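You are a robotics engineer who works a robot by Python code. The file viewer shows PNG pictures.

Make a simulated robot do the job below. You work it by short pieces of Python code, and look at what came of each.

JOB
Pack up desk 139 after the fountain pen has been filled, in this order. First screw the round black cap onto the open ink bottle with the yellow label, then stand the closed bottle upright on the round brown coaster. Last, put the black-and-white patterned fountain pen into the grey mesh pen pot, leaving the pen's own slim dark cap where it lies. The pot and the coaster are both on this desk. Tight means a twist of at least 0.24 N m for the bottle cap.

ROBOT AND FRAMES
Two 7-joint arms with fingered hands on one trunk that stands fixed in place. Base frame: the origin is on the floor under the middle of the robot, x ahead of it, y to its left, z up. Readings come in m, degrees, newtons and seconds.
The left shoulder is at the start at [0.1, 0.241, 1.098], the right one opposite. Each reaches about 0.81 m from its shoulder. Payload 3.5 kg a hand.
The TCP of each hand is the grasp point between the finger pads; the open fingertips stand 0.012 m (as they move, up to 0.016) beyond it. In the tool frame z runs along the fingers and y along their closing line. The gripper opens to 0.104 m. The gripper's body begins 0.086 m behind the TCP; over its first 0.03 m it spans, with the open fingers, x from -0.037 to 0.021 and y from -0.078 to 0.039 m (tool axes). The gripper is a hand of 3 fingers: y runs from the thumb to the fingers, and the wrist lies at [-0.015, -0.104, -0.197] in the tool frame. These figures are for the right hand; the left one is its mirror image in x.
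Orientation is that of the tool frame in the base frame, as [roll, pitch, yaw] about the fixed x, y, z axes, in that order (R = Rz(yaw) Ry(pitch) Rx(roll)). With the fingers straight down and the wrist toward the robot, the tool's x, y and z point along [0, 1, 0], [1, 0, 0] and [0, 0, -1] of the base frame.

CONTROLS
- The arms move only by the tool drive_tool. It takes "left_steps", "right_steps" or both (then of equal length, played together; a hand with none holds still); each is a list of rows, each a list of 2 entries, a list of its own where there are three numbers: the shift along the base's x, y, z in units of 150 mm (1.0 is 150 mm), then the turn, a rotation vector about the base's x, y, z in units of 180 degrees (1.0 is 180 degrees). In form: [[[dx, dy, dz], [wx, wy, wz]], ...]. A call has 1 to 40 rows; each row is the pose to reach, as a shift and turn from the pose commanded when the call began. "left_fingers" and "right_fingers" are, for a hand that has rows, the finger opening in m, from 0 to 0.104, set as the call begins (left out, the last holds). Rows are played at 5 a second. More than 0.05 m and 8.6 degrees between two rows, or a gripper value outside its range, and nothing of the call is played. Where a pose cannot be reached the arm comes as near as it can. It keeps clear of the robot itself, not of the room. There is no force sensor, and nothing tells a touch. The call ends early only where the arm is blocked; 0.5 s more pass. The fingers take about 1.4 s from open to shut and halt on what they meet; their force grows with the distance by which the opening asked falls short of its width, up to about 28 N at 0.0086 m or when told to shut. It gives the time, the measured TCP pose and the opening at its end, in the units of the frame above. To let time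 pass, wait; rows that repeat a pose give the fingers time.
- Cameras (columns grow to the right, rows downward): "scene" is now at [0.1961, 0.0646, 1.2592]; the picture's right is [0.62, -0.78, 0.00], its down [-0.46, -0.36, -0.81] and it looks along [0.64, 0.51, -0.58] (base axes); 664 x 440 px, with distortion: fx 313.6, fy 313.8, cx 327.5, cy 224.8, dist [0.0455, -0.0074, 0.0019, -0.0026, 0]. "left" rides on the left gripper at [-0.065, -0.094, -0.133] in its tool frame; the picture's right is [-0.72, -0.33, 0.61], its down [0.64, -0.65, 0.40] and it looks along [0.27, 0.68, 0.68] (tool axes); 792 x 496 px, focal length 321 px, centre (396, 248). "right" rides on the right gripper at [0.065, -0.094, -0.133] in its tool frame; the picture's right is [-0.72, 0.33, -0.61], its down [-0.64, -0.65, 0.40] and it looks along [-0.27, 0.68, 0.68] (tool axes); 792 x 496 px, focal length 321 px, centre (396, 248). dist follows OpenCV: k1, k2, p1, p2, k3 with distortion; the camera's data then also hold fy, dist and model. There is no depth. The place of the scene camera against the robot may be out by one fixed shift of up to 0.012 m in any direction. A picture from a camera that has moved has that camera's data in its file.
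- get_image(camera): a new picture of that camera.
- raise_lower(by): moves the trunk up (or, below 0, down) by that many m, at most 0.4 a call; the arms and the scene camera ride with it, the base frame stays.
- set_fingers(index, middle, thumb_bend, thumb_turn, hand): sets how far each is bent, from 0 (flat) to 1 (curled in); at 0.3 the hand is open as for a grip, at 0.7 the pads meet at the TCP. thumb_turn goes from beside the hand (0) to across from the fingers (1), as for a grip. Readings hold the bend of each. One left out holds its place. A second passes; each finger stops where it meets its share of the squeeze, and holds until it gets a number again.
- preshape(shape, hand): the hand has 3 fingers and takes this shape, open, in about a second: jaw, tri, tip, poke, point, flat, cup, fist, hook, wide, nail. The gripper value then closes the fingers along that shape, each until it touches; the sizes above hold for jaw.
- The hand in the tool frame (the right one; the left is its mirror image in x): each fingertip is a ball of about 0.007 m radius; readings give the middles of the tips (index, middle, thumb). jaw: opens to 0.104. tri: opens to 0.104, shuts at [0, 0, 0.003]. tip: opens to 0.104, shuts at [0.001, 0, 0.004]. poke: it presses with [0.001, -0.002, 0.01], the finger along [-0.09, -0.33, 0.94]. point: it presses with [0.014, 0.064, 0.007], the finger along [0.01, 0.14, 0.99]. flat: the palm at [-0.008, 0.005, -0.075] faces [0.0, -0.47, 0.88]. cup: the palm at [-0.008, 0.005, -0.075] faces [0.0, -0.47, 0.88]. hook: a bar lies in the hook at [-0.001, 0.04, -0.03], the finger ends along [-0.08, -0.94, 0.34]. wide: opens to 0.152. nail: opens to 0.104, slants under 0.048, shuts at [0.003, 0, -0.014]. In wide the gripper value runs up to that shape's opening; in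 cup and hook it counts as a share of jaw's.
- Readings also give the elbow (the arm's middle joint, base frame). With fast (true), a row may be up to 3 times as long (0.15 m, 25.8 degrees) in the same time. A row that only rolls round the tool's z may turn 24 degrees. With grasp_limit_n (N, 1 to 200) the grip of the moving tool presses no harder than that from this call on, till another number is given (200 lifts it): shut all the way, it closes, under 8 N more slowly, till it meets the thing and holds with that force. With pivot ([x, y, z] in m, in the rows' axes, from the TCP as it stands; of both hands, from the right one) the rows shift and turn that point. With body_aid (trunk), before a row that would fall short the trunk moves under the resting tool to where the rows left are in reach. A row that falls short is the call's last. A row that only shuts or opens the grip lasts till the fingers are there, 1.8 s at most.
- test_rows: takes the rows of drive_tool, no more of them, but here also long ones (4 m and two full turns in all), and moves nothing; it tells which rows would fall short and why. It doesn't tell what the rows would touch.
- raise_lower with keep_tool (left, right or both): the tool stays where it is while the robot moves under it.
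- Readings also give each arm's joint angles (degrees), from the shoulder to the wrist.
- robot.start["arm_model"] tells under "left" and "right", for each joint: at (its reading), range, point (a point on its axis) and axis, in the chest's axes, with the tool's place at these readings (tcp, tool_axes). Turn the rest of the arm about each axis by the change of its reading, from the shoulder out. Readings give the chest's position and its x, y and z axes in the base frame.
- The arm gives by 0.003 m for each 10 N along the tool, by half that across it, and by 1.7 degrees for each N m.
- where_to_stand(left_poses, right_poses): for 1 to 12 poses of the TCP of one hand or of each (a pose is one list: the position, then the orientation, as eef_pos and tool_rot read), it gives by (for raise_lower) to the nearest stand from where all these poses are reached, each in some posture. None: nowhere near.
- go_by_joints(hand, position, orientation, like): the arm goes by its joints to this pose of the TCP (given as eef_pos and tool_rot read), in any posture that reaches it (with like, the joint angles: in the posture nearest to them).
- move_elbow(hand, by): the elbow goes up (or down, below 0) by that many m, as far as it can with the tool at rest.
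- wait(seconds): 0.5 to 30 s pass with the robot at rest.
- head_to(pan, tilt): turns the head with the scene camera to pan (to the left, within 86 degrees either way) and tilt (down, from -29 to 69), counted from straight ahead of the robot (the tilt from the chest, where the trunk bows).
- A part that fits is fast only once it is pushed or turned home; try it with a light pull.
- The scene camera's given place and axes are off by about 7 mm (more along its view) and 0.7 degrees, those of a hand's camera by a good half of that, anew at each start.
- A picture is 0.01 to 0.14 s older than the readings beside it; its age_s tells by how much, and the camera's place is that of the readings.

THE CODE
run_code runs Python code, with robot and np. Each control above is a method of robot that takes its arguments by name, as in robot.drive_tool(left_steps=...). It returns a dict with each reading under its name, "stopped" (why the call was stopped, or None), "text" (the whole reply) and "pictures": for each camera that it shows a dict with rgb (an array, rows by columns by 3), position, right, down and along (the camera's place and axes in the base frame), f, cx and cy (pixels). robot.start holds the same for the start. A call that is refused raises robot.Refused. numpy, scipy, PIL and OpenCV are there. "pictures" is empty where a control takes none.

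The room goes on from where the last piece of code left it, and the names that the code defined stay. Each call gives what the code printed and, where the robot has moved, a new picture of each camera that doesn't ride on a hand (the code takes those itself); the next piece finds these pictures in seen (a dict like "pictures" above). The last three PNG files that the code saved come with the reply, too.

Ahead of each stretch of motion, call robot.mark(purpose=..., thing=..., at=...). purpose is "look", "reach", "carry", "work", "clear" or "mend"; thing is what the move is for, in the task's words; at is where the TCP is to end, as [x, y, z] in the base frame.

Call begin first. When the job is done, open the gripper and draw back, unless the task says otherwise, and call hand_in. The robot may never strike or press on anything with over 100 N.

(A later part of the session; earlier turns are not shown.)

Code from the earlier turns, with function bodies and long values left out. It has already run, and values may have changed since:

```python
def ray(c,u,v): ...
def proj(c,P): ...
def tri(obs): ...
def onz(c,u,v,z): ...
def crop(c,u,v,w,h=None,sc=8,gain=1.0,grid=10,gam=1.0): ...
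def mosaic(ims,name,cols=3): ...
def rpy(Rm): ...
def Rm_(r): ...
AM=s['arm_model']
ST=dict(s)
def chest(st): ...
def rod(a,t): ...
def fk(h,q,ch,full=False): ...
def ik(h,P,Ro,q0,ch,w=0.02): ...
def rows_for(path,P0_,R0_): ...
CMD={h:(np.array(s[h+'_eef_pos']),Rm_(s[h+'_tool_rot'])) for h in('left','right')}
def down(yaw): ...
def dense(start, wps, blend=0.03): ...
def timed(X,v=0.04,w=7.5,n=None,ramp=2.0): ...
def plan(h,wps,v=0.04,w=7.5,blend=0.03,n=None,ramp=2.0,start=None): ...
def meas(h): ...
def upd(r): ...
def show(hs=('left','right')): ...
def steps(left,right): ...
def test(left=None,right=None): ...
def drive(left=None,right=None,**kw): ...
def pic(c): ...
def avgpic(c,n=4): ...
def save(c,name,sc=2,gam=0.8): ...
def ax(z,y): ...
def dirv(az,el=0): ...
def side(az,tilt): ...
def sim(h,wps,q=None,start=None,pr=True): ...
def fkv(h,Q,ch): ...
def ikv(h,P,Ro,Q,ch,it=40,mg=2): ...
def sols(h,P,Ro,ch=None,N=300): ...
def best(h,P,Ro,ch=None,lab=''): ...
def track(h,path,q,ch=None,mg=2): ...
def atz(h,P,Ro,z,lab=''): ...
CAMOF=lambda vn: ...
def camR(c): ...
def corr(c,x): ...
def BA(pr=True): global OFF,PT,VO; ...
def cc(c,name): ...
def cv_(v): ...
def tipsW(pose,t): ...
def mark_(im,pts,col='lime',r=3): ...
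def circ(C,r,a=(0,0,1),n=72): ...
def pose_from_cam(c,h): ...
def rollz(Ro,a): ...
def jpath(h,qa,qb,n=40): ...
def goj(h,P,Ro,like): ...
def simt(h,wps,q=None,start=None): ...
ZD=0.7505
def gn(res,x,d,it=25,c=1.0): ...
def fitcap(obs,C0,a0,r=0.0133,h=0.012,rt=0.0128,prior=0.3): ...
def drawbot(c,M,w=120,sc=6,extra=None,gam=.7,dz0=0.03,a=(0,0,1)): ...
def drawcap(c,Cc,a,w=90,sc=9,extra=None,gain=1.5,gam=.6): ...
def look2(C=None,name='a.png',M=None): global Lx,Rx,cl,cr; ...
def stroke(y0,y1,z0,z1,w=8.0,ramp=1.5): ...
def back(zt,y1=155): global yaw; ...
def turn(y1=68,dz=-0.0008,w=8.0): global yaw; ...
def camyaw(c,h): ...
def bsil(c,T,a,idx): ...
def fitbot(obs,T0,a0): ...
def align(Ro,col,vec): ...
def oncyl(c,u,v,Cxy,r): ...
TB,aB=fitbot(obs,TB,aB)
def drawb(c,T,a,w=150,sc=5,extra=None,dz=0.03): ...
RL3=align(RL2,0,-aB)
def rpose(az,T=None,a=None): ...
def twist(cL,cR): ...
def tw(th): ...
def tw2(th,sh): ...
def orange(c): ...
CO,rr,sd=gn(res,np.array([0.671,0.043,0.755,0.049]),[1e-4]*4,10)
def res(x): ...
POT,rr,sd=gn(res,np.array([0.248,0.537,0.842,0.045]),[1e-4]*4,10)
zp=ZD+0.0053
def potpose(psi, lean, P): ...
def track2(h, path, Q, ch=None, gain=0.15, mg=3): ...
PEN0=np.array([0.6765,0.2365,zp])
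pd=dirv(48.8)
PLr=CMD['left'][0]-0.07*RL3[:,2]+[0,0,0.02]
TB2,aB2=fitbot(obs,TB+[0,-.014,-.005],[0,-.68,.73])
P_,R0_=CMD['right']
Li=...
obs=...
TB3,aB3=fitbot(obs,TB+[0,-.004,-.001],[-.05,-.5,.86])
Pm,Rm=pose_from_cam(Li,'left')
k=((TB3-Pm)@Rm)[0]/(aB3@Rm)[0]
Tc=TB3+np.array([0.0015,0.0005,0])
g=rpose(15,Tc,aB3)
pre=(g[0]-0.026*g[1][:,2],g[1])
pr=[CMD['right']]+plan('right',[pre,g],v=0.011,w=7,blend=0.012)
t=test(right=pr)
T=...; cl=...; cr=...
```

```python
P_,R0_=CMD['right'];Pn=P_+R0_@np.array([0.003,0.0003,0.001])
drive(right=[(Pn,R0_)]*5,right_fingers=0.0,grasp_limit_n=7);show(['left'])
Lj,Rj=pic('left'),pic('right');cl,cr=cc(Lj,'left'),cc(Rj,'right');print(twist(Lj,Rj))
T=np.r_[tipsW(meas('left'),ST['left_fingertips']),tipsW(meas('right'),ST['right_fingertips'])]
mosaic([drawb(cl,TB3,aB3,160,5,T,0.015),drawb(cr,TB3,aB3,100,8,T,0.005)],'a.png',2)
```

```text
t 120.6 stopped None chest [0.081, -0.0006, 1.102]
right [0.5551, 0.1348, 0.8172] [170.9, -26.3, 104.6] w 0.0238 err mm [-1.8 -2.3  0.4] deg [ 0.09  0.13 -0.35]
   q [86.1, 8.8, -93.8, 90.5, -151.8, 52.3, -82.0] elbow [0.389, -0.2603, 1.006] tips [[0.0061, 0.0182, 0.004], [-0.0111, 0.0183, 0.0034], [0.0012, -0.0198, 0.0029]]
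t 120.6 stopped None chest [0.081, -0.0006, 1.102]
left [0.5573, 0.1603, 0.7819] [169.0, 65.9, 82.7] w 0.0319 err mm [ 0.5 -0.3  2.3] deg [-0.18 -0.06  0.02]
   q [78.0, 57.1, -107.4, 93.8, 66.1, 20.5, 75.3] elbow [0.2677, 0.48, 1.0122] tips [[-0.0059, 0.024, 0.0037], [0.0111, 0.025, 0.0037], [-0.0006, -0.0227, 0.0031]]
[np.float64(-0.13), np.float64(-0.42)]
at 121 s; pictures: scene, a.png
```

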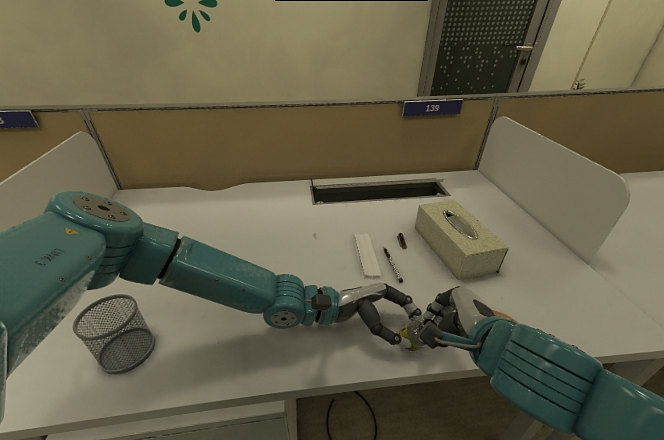

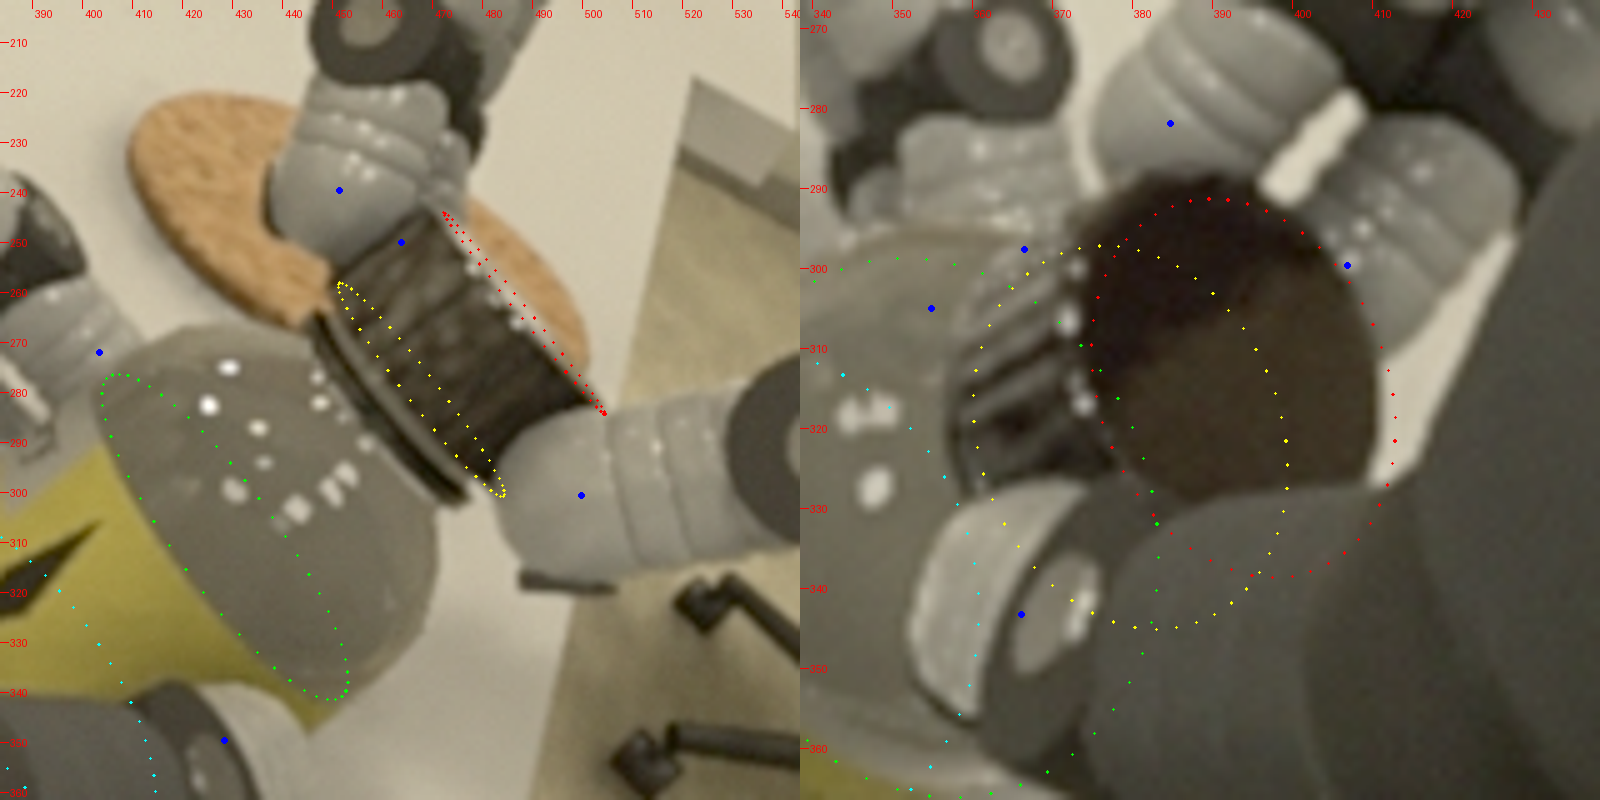

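```python
robot.mark(purpose='clear',thing='closed ink bottle',at=PLr.tolist())
pl=[CMD['left']]*2+plan('left',[(CMD['left'][0]-0.03*RL3[:,2],RL3),(PLr,RL3)],v=0.025,blend=0.02)
drive(pl,[CMD['right']],left_fingers=0.066,right_fingers=0.0,grasp_limit_n=13)
tp=np.array(ST['right_fingertips'])
if ST['right_width']>0.017 and abs(tp[2,0])<0.004 and tp[:2,1].min()>0.013:
    P_,R0_=CMD['right']
    Pc=np.r_[CO[:2]+[0.002,0.001],CO[2]+0.068-0.004+0.015]-down(110)@np.array([-0.0025,0,0])
    pr=plan('right',[(P_+[0.008,-0.004,0.028],R0_),(Pc+[0,0,0.012],down(110)),(Pc,down(110))],v=0.022,w=4.5,blend=0.02,ramp=2.5)
    t=test(right=pr)
    if 'every row is in reach' in t['text']:
        robot.mark(purpose='carry',thing='closed ink bottle',at=(Pc-[0,0,0.015]).tolist())
        drive(right=pr)
Lk_,Rk_,Sk_=pic('left'),pic('right'),pic('scene');cl,cr,cs=cc(Lk_,'left'),cc(Rk_,'right'),cc(Sk_,'scene')
Pm2,Rm2=pose_from_cam(Rk_,'right');TBh=Pm2+Rm2@np.array([-0.002,0,-0.004]);up=-Rm2[:,2]
ims=[drawb(cl,TBh,up,112,5),drawb(cr,TBh,up,186,3),drawb(cs,TBh,up,80,7)]
for im,c in zip(ims,(cl,cr,cs)): mark_(im,proj(c,circ(CO[:3],CO[3])),'white',1);mark_(im,proj(c,CO[:3]),'white',2)
mosaic(ims,'a.png');save(Lk_,'left.png')
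```

```text
t 123.7 stopped None chest [0.0812, -0.0006, 1.102]
left [0.5513, 0.2242, 0.8294] [169.3, 65.8, 82.8] w 0.064 err mm [-0.3 -0.2  1.5] deg [-0.07  0.04 -0.16]
   q [92.8, 66.7, -118.8, 97.0, 49.9, 23.6, 95.9] elbow [0.2353, 0.51, 1.059] tips [[-0.0064, 0.0394, 0.0041], [0.0107, 0.04, 0.0041], [0.0003, -0.041, 0.002]]
right [0.5552, 0.1349, 0.8169] [171.0, -26.3, 104.6] w 0.0228 err mm [-1.7 -2.2  0.1] deg [ 0.07  0.22 -0.31]
   q [86.0, 8.8, -93.8, 90.5, -151.8, 52.3, -82.0] elbow [0.389, -0.2603, 1.006] tips [[0.006, 0.0174, 0.0038], [-0.0119, 0.0167, 0.0032], [0.0002, -0.0178, 0.0026]]
every row is in reach
right fingertips at the last pose, as now bent (base frame): [[0.687, 0.058, 0.832], [0.694, 0.041, 0.833], [0.657, 0.04, 0.834]]
t 126.2 stopped None chest [0.0808, -0.0002, 1.103]
right [0.6735, 0.0456, 0.8364] [179.9, -0.2, 109.5] w 0.0214 err mm [-1.1 -1.7  0.7] deg [ 0.22 -0.03 -0.5 ]
   q [99.6, 0.7, -98.3, 56.5, -114.8, 52.9, -132.7] elbow [0.3987, -0.2163, 1.0755] tips [[0.0057, 0.0168, 0.0037], [-0.0111, 0.0175, 0.0046], [0.0008, -0.0179, 0.0028]]
at 126 s; pictures: scene, a.png, left.png
```

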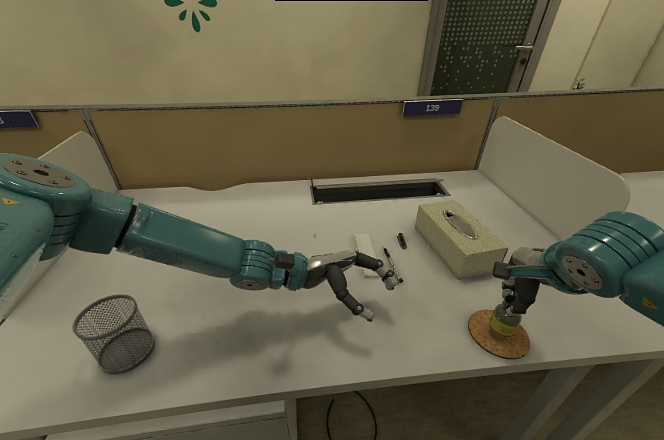

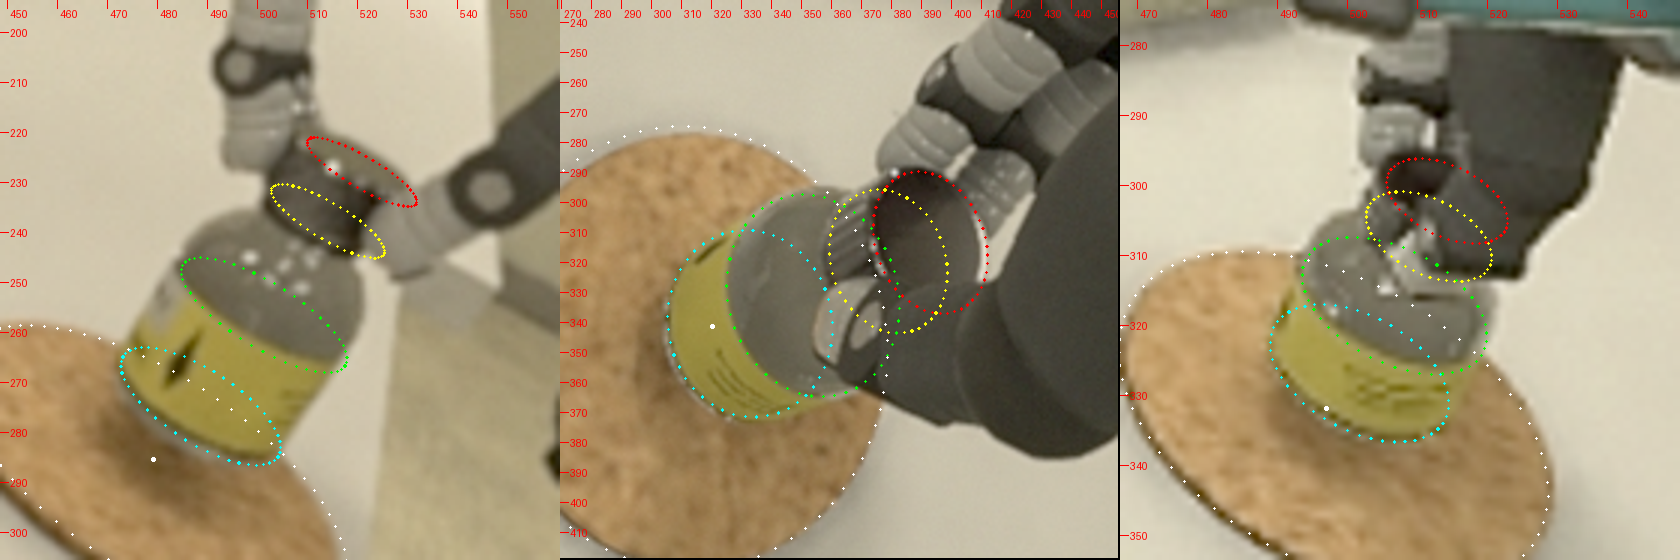

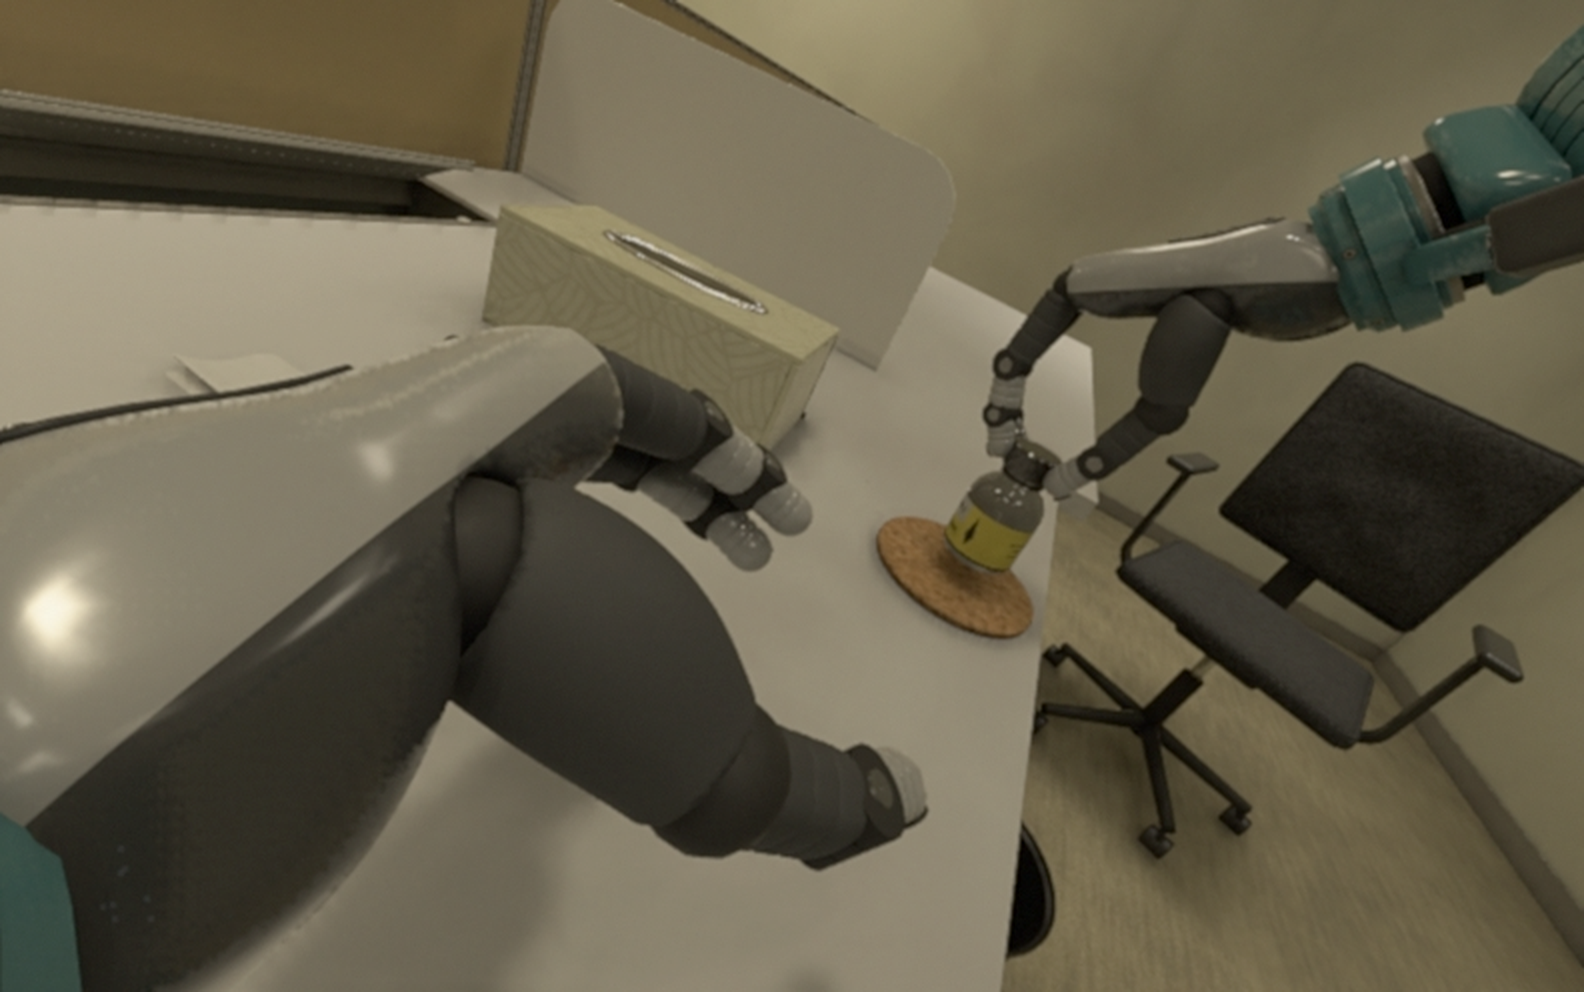

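```python
print(TBh)
Pn=CMD['right'][0]+[0,0,-0.0178]
drive(right=plan('right',[(Pn,down(110))],v=0.007,ramp=1.5))
Lk_,Rk_,Sk_=pic('left'),pic('right'),pic('scene');cl,cr,cs=cc(Lk_,'left'),cc(Rk_,'right'),cc(Sk_,'scene')
Pm2,Rm2=pose_from_cam(Rk_,'right');TBh=Pm2+Rm2@np.array([-0.002,0,-0.004]);up=-Rm2[:,2];print(TBh)
ims=[drawb(cl,TBh,up,100,8,dz=0.045),drawb(cr,TBh,up,160,5)]
for im,c in zip(ims,(cl,cr)): mark_(im,proj(c,circ(CO[:3],CO[3])),'white',1)
mosaic(ims,'a.png',2)
```

```text
[0.6732 0.0414 0.8389]
t 127.5 stopped None chest [0.0803, -0.0002, 1.1031]
right [0.6723, 0.0465, 0.8199] [179.8, -0.2, 109.5] w 0.0215 err mm [-2.3 -0.8  2. ] deg [ 0.26 -0.12 -0.5 ]
   q [97.9, 0.2, -99.1, 55.4, -116.0, 51.3, -132.2] elbow [0.4014, -0.2111, 1.069] tips [[0.0057, 0.0173, 0.0038], [-0.0108, 0.0154, 0.0031], [0.0008, -0.0179, 0.0028]]
[0.6733 0.0427 0.8239]
at 128 s; pictures: scene, a.png
```

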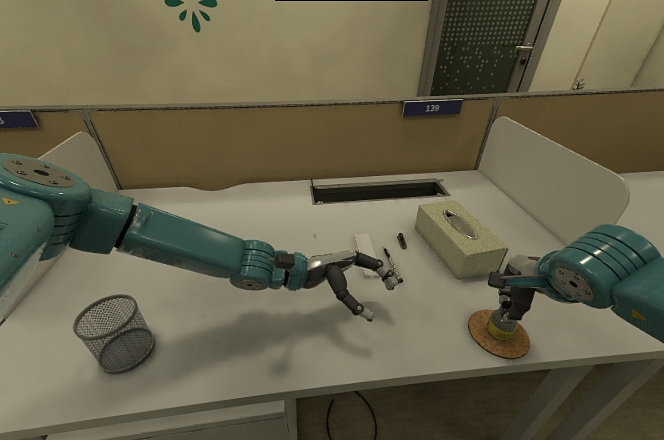

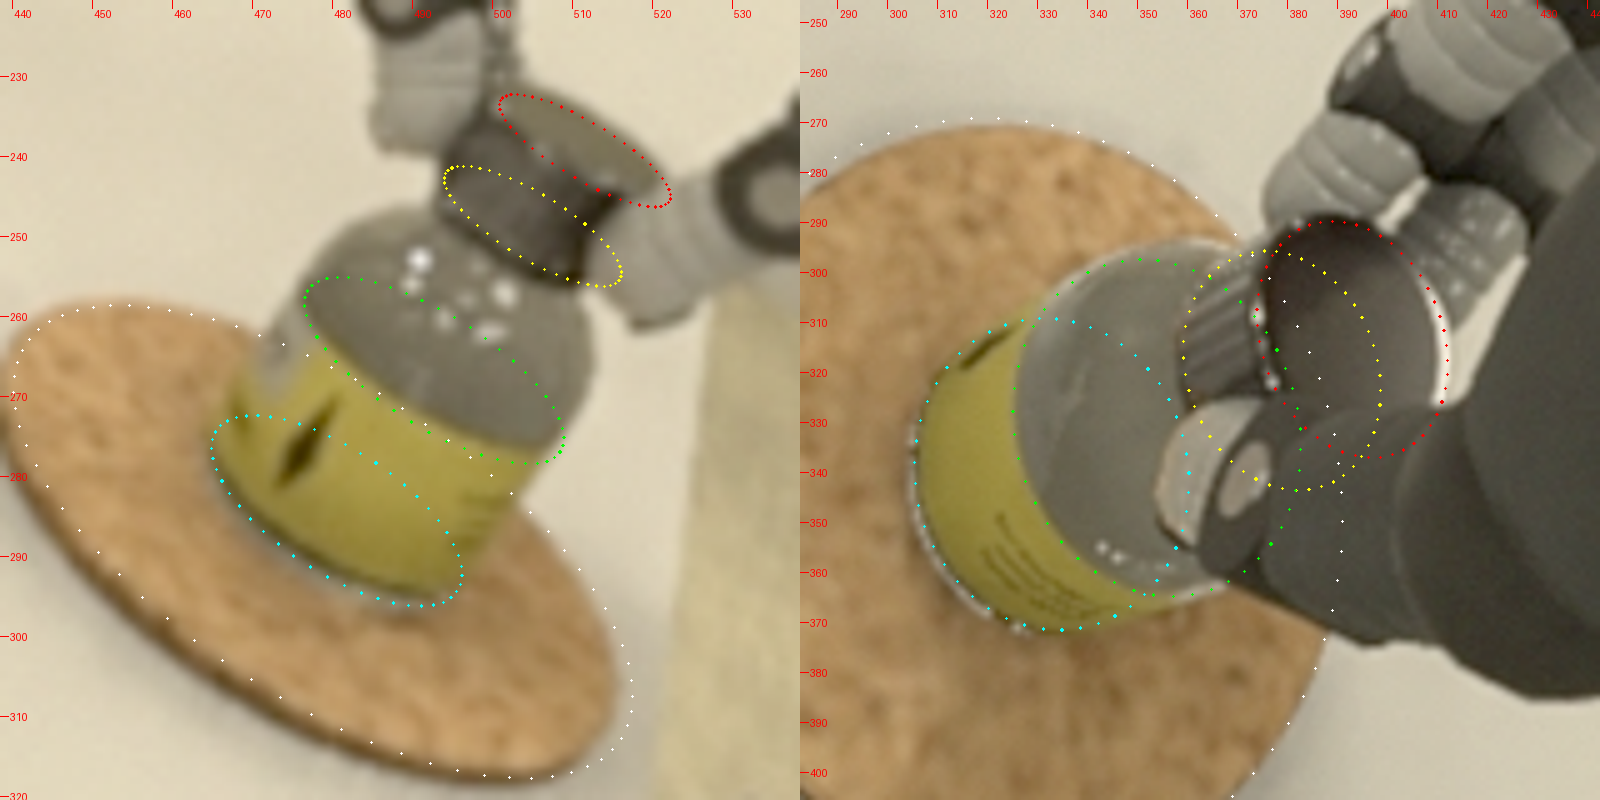

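```python
import inspect
show(['left','right'])
print(CMD)
```

```text
t 127.5 stopped None chest [0.0803, -0.0002, 1.1031]
left [0.5512, 0.2242, 0.8295] [169.3, 65.8, 82.8] w 0.064 err mm [-0.4 -0.2  1.6] deg [-0.07  0.04 -0.16]
   q [92.8, 66.7, -118.9, 96.9, 49.9, 23.7, 95.9] elbow [0.2353, 0.51, 1.059] tips [[-0.0064, 0.0394, 0.0041], [0.0107, 0.04, 0.0041], [0.0003, -0.041, 0.002]]
right [0.6723, 0.0465, 0.8199] [179.8, -0.2, 109.5] w 0.0215 err mm [-2.3 -0.8  2. ] deg [ 0.26 -0.12 -0.5 ]
   q [97.9, 0.2, -99.1, 55.4, -116.0, 51.3, -132.2] elbow [0.4014, -0.2111, 1.069] tips [[0.0057, 0.0173, 0.0038], [-0.0108, 0.0154, 0.0031], [0.0008, -0.0179, 0.0028]]
{'left': (array([0.5516, 0.2244, 0.8279]), array([[ 0.051 ,  0.9959,  0.0747],
       [ 0.4079,  0.0475, -0.9118],
       [-0.9116,  0.0769, -0.4038]])), 'right': (array([0.6746, 0.0473, 0.8179]), array([[-0.342 ,  0.9397,  0.    ],
       [ 0.9397,  0.342 ,  0.    ],
       [-0.    ,  0.    , -1.    ]]))}
at 128 s; pictures: none, as the robot has not moved
```

```python
s=pic('scene');save(s,'s.png');r_=pic('right');save(r_,'r.png',sc=1);l_=pic('left');save(l_,'l.png',sc=1)
print(AM['left']['range'])
```

```text
[[-66.0, 170.0], [-23.0, 147.0], [-147.0, 147.0], [2.0, 144.0], [-164.0, 164.0], [-115.0, 115.0], [-172.0, 172.0]]
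at 128 s; pictures: s.png, r.png, l.png
```

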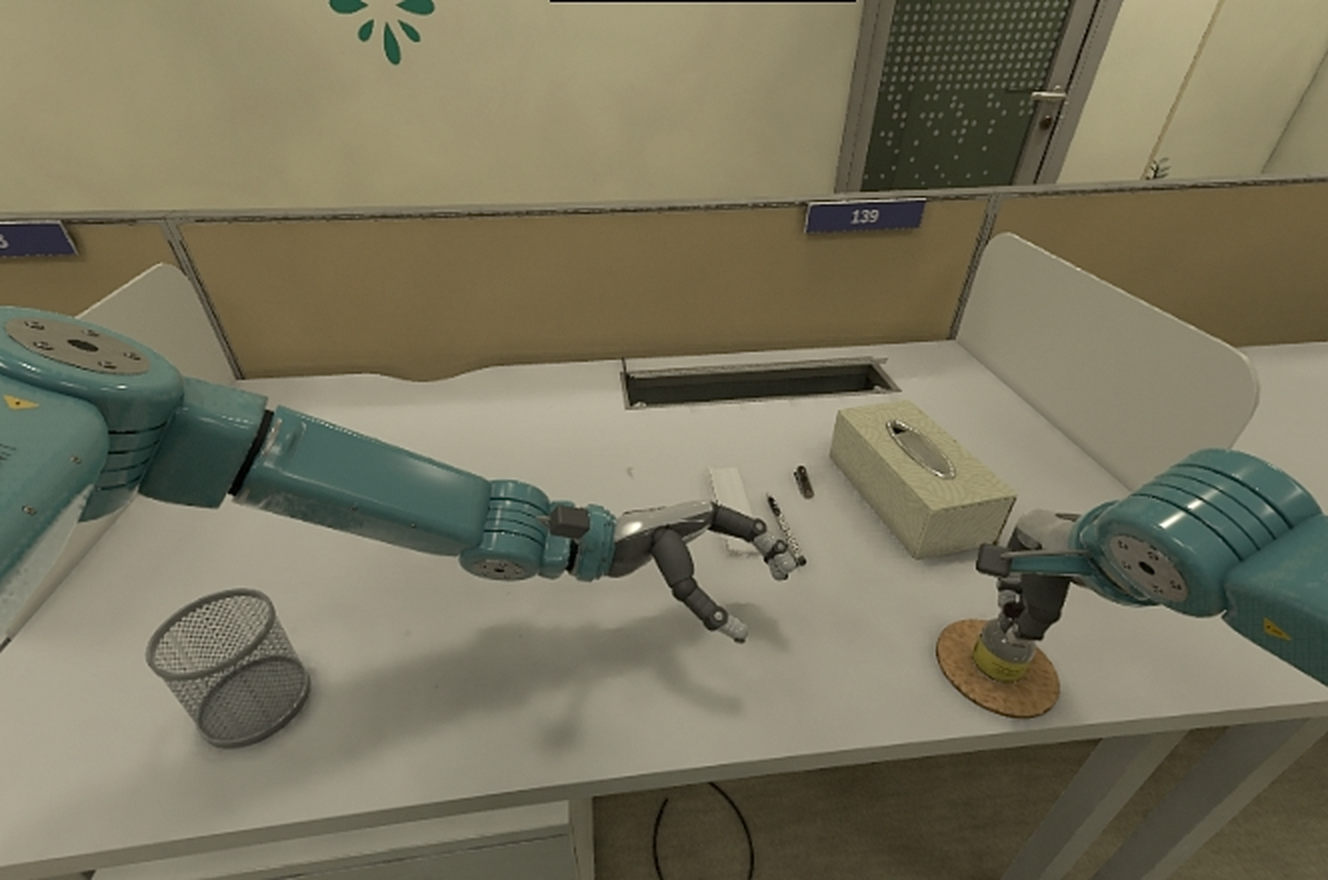

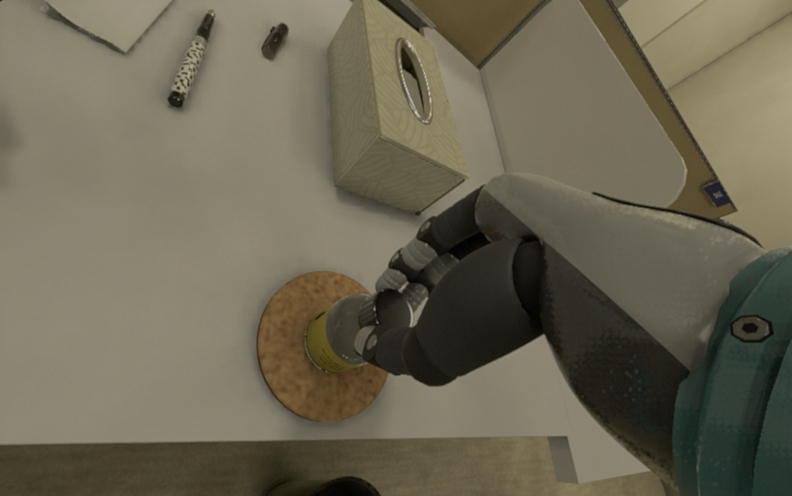

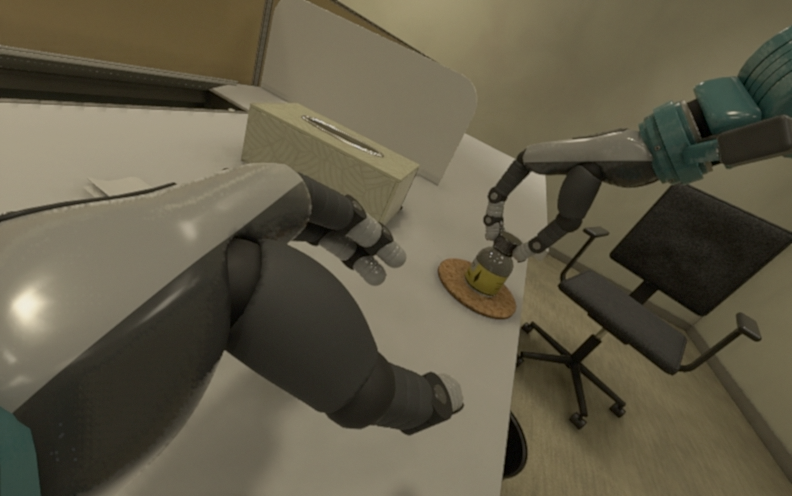

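```python
cl=cc(l_,'left')
for uv in [(580,420),(618,410),(527,330),(570,362)]: print(onz(cl,*uv,0.03).round(2))
P0,R0=CMD['right']
wps=[(P0+[0,0,0.06],R0),(np.array([0.52,-0.12,0.95]),down(100))]
pr=[CMD['right']]+plan('right',wps,v=0.04,w=7.5,blend=0.03)
print(len(pr));print(np.array([p[0] for p in pr]).round(3))
t=test(right=pr)
```

```text
[ 0.78 -1.08  0.03]
[ 0.79 -1.39  0.03]
[ 1.26 -1.2   0.03]
[ 1.05 -1.33  0.03]
11
[[ 0.675  0.047  0.818]
 [ 0.675  0.047  0.827]
 [ 0.674  0.047  0.854]
 [ 0.662  0.033  0.883]
 [ 0.638  0.008  0.895]
 [ 0.615 -0.018  0.906]
 [ 0.591 -0.043  0.917]
 [ 0.567 -0.069  0.928]
 [ 0.544 -0.094  0.939]
 [ 0.526 -0.114  0.947]
 [ 0.52  -0.12   0.95 ]]
every row is in reach
right fingertips at the last pose, as now bent (base frame): [[0.535, -0.113, 0.947], [0.537, -0.129, 0.947], [0.501, -0.124, 0.947]]
at 128 s; pictures: scene
```

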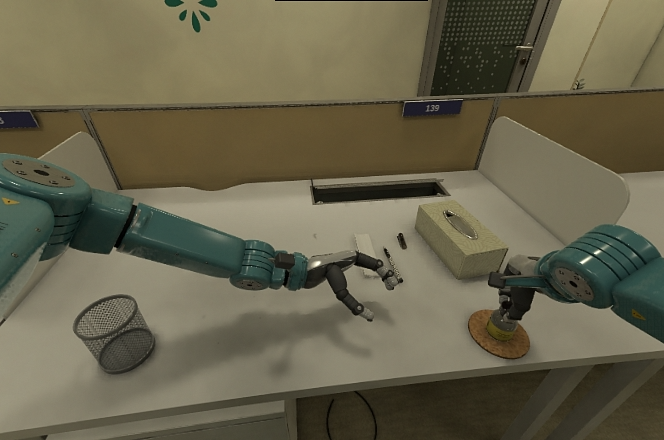

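```python
robot.mark(purpose="clear",thing="closed ink bottle on the coaster",at=[0.52,-0.12,0.95])
r=drive(right=pr,right_fingers=0.055)
s=pic('scene');r_=pic('right');l_=pic('left')
cs=cc(s,'scene');cl=cc(l_,'left');cr=cc(r_,'right')
ims=[]
for c in (cs,cl,cr):
    u,v=proj(c,[0.673,0.043,0.78])[0]
    im=crop(c,u,v,100,sc=6,gam=0.8)
    mark_(im,proj(c,[[CO[0],CO[1],z] for z in np.arange(0.756,0.83,0.01)]),r=2)
    ims.append(im)
mosaic(ims,'m.png')
```

```text
t 131.5 stopped None chest [0.0807, -0.0001, 1.103]
right [0.5192, -0.1198, 0.9514] [179.9, 0.0, 99.7] w 0.0548 err mm [-0.8  0.2  1.4] deg [ 0.02 -0.1  -0.3 ]
   q [116.4, 41.8, -95.1, 121.7, -115.2, 76.2, -105.4] elbow [0.3368, -0.4214, 1.1527] tips [[0.0061, 0.0341, 0.0037], [-0.0109, 0.0339, 0.0039], [0.0004, -0.0347, 0.0034]]
at 131 s; pictures: scene, m.png
```

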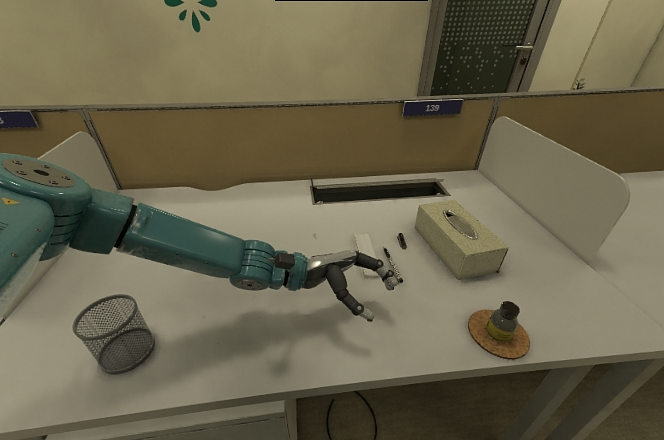

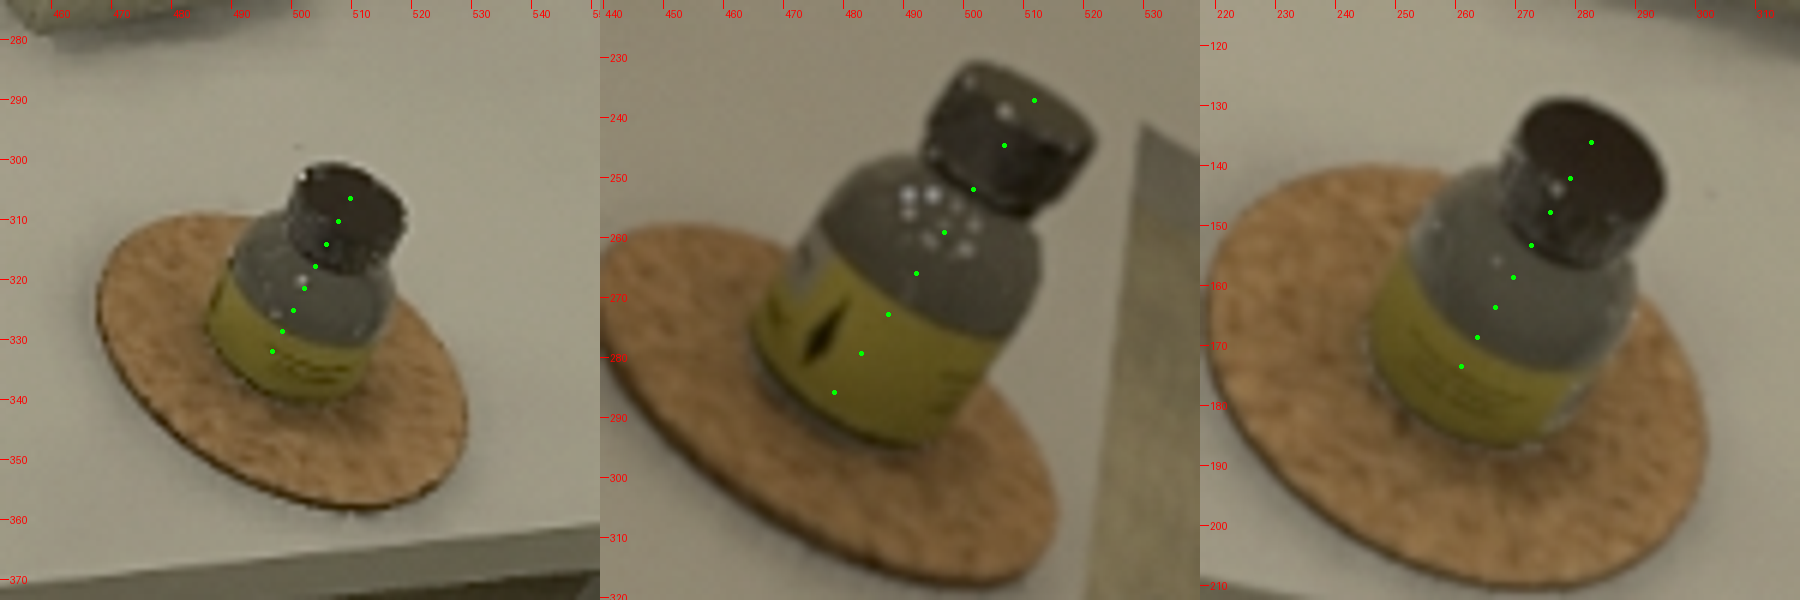

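```python
print(PEN0,pd,zp,POT,PT)
G=np.array([PEN0[0],PEN0[1],0])+0.08*dirv(48.8,0);G[2]=ZD+0.006
Rg=down(48.8)
pre=(G+[-0.005,-0.005,0.07],Rg)
p1=plan('left',[pre],v=0.04,w=7.5)
print(len(p1),G)
q0=ST['left_joint angles']
o=track('left',dense(CMD['left'],[pre],0.0) if False else p1,q0)
for q,e,pts in o[::2]+[o[-1]]: print(q.round(0),round(e,4),pts[3].round(2))
def coarse(path,k): 
    idx=sorted(set(list(range(k-1,len(path),k))+[len(path)-1]));return [path[i] for i in idx]
for psi in [0,15,30,45,60,75,90,120,150,180,210]:
  for lean in [30]:
    Pp=np.array([POT[0],POT[1],0.85])+0.015*dirv(psi,0)
    A=potpose(psi,lean,Pp+[0,0,0.095]);B=potpose(psi,lean,Pp)
    mid=(np.array([0.55,0.38,0.93]),potpose((psi+48.8)/2,60,[0,0,0])[1])
    p2=plan('left',[(G+[-0.01,-0.01,0.07],Rg),mid,A],start=(G,Rg),v=0.04,w=7.5)
    rows=coarse(p1,2)+[(G,Rg)]+coarse(p2,2)+[B]
    t=robot.test_rows(**steps(rows,None));print(psi,lean,len(rows),t['text'][:400].replace('\n',' | '))
```

```text
[0.6765 0.2365 0.7558] [0.6587 0.7524 0.    ] 0.7557999999999999 [0.2482 0.5332 0.848  0.0408] {'nibbase': array([0.7509, 0.3191, 0.757 ]), 'towA': array([0.7538, 0.4109, 0.7601]), 'towD': array([0.6438, 0.3093, 0.7604]), 'tray': array([0.8023, 0.5926, 0.7511]), 'diamond': array([0.6768, 0.4988, 0.7681]), 'tisA': array([0.8833, 0.3029, 0.7507]), 'petal': array([1.4912, 1.9594, 1.1462]), 'caprim': array([0.5675, 0.5073, 0.7631]), 'mouth': array([0.6934, 0.5118, 0.815 ]), 'coaster': array([0.6712, 0.0425, 0.7566]), 'tisB': array([0.7572, 0.1462, 0.8277]), 'penend': array([0.6796, 0.24  , 0.7558]), 'cornerR': array([1.3429, 0.2807, 0.7521])}
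13 [0.7292 0.2967 0.7565]
[  94.   66. -120.   96.   48.   24.   97.] 0.0 [0.24 0.51 1.06]
[ 105.   60. -130.   88.   35.   25.  107.] 0.0 [0.27 0.49 1.09]
[ 113.   51. -139.   78.   25.   28.  113.] 0.0 [0.31 0.46 1.11]
[ 116.   42. -145.   68.   19.   33.  115.] 0.0 [0.34 0.43 1.13]
[ 114.   34. -145.   55.    8.   37.  118.] 0.0021 [0.36 0.4  1.13]
[ 111.   26. -145.   40.   -1.   43.  118.] 0.0006 [0.38 0.36 1.11]
[ 107.   22. -145.   29.   -4.   48.  117.] 0.0 [0.39 0.34 1.1 ]
[ 107.   22. -145.   29.   -4.   48.  117.] 0.0 [0.39 0.34 1.1 ]
0 30 18 left hand would fall short: row 8 (row 8: the arm is stretched; short by 0.034 m and 0.0 degrees; another posture of the arm reaches the last pose; with body_aid the robot looks for a place from which the rows are in reach) | left fingertips at the last pose, as now bent (base frame): [[0.264, 0.493, 0.843], [0.272, 0.493, 0.858], [0.265, 0.574, 0.849]]
15 30 18 left hand would fall short: row 8 (row 8: the arm is stretched; short by 0.034 m and 0.0 degrees; another posture of the arm reaches the last pose; with body_aid the robot looks for a place from which the rows are in reach) | left fingertips at the last pose, as now bent (base frame): [[0.273, 0.499, 0.843], [0.282, 0.501, 0.858], [0.254, 0.577, 0.849]]
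30 30 18 left hand would fall short: row 8 (row 8: the arm is stretched; short by 0.034 m and 0.0 degrees; another posture of the arm reaches the last pose; with body_aid the robot looks for a place from which the rows are in reach) | left fingertips at the last pose, as now bent (base frame): [[0.282, 0.506, 0.843], [0.289, 0.511, 0.858], [0.242, 0.577, 0.849]]
45 30 18 left hand would fall short: row 8 (row 8: the arm is stretched; short by 0.034 m and 0.0 degrees; another posture of the arm reaches the last pose; with body_aid the robot looks for a place from which the rows are in reach) | left fingertips at the last pose, as now bent (base frame): [[0.287, 0.516, 0.843], [0.293, 0.522, 0.858], [0.231, 0.574, 0.849]]
60 30 18 left hand would fall short: row 8, 15, 16, 17, 18 (row 8: the arm is stretched; short by 0.034 m and 0.0 degrees; another posture of the arm reaches the last pose; with body_aid the robot looks for a place from which the rows are in reach) | left fingertips at the last pose, as now bent (base frame): [[0.291, 0.527, 0.843], [0.295, 0.534, 0.858], [0.221, 0.568, 0.849]]
75 30 18 left hand would fall short: row 8, 14, 15, 16, 17, 18 (row 8: the arm is stretched; short by 0.034 m and 0.0 degrees; the last pose is in reach with the trunk moved by 0.05 m; with body_aid the robot looks for a place from which the rows are in reach) | left fingertips at the last pose, as now bent (base frame): [[0.291, 0.538, 0.843], [0.293, 0.546, 0.858], [0.213, 0.56, 0.849]]
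90 30 18 left hand would fall short: row 8, 14, 15, 16, 17, 18 (row 8: the arm is stretched; short by 0.034 m and 0.0 degrees; the last pose is in reach with the trunk moved by 0.05 m; with body_aid the robot looks for a place from which the rows are in reach) | left fingertips at the last pose, as now bent (base frame): [[0.288, 0.549, 0.843], [0.288, 0.557, 0.858], [0.207, 0.55, 0.849]]
120 30 19 left hand would fall short: row 8, 13, 14, 15, 16, 17, 18, 19 (row 8: the arm is stretched; short by 0.034 m and 0.0 degrees; the last pose is in reach with the trunk moved by 0.05 m; with body_aid the robot looks for a place from which the rows are in reach) | left fingertips at the last pose, as now bent (base frame): [[0.275, 0.567, 0.843], [0.271, 0.574, 0.858], [0.204, 0.527, 0.849]]
150 30 20 left hand would fall short: row 8, 12, 13, 14, 15, 16, 17, 18, 19, 20 (row 8: the arm is stretched; short by 0.034 m and 0.0 degrees; another posture of the arm reaches the last pose; with body_aid the robot looks for a place from which the rows are in reach) | left fingertips at the last pose, as now bent (base frame): [[0.255, 0.576, 0.843], [0.248, 0.58, 0.858], [0.213, 0.506, 0.849]]
180 30 21 left hand would fall short: row 8, 12, 13, 14, 15, 16, 17, 18, 19, 20, 21 (row 8: the arm is stretched; short by 0.034 m and 0.0 degrees; another posture of the arm reaches the last pose; with body_aid the robot looks for a place from which the rows are in reach) | left fingertips at the last pose, as now bent (base frame): [[0.233, 0.573, 0.843], [0.224, 0.573, 0.858], [0.232, 0.492, 0.849]]
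210 30 23 left hand would fall short: row 8, 12, 13, 14, 15, 16, 17, 18, 19, 20, 21, 22, 23 (row 8: the arm is stretched; short by 0.034 m and 0.0 degrees; another posture of the arm reaches the last pose; with body_aid the robot looks for a place from which the rows are in reach) | left fingertips at the last pose, as now bent (base frame): [[0.215, 0.56, 0.843], [0.208, 0.556, 0.858], [0.254, 0.489, 0.849]]
at 131 s; pictures: scene
```

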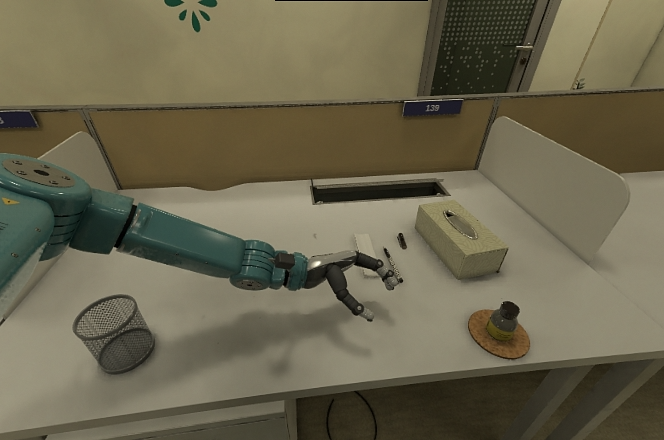

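```python
def pl(P,R): return [float(x) for x in P]+[float(x) for x in rpy(R)]
for d in (0.06,0.07,0.08,0.09):
    G_=np.array([PEN0[0],PEN0[1],0])+d*dirv(48.8,0);G_[2]=ZD+0.006
    print(d,robot.where_to_stand(left_poses=[pl(G_,Rg)])['text'])
for psi in (20,45,70):
    Pp=np.array([POT[0],POT[1],0.845])+0.015*dirv(psi,0)
    print(psi,robot.where_to_stand(left_poses=[pl(G,Rg),pl(*potpose(psi,30,Pp))])['text'])
for d in (0.06,0.07,0.08):
  for a in (0,5,10):
    G_=np.array([PEN0[0],PEN0[1],0])+d*dirv(48.8,0);G_[2]=ZD+0.006
    R_=potpose(48.8,90-a,G_)[1]
    p1=plan('left',[(G_+[0,0,0.05],R_),(G_,R_)],v=0.04,w=7.5)
    t=robot.test_rows(**steps(p1,None));print(d,a,len(p1),t['text'][:250].replace('\n',' | '))
```

```text
0.06 by: -0.1
0.07 by: -0.1
0.08 by: -0.1
0.09 by: -0.1
20 by: -0.1
45 by: -0.1
70 by: None
0.06 0 14 every row is in reach | left fingertips at the last pose, as now bent (base frame): [[0.742, 0.251, 0.753], [0.753, 0.264, 0.753], [0.685, 0.309, 0.755]]
0.06 5 14 every row is in reach | left fingertips at the last pose, as now bent (base frame): [[0.742, 0.251, 0.752], [0.754, 0.264, 0.754], [0.685, 0.309, 0.755]]
0.06 10 15 every row is in reach | left fingertips at the last pose, as now bent (base frame): [[0.743, 0.251, 0.752], [0.754, 0.264, 0.755], [0.685, 0.309, 0.755]]
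0.07 0 14 left hand would fall short: row 14 (row 14: the arm is stretched; short by 0.009 m and 0.0 degrees; the last pose is in reach with the trunk moved by -0.1 m; with body_aid the robot looks for a place from which the rows are in reach) | left fingertips 
0.07 5 14 every row is in reach | left fingertips at the last pose, as now bent (base frame): [[0.749, 0.259, 0.752], [0.76, 0.271, 0.754], [0.692, 0.316, 0.755]]
0.07 10 15 every row is in reach | left fingertips at the last pose, as now bent (base frame): [[0.749, 0.259, 0.752], [0.76, 0.271, 0.755], [0.692, 0.316, 0.755]]
0.08 0 14 left hand would fall short: row 12, 13, 14 (row 12: the arm is stretched; short by 0.005 m and 1.0 degrees; the last pose is in reach with the trunk moved by -0.1 m; with body_aid the robot looks for a place from which the rows are in reach) | left fin
0.08 5 14 every row is in reach | left fingertips at the last pose, as now bent (base frame): [[0.756, 0.266, 0.752], [0.767, 0.279, 0.754], [0.698, 0.324, 0.755]]
0.08 10 15 every row is in reach | left fingertips at the last pose, as now bent (base frame): [[0.756, 0.266, 0.752], [0.767, 0.279, 0.755], [0.699, 0.324, 0.755]]
at 131 s; pictures: scene
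```

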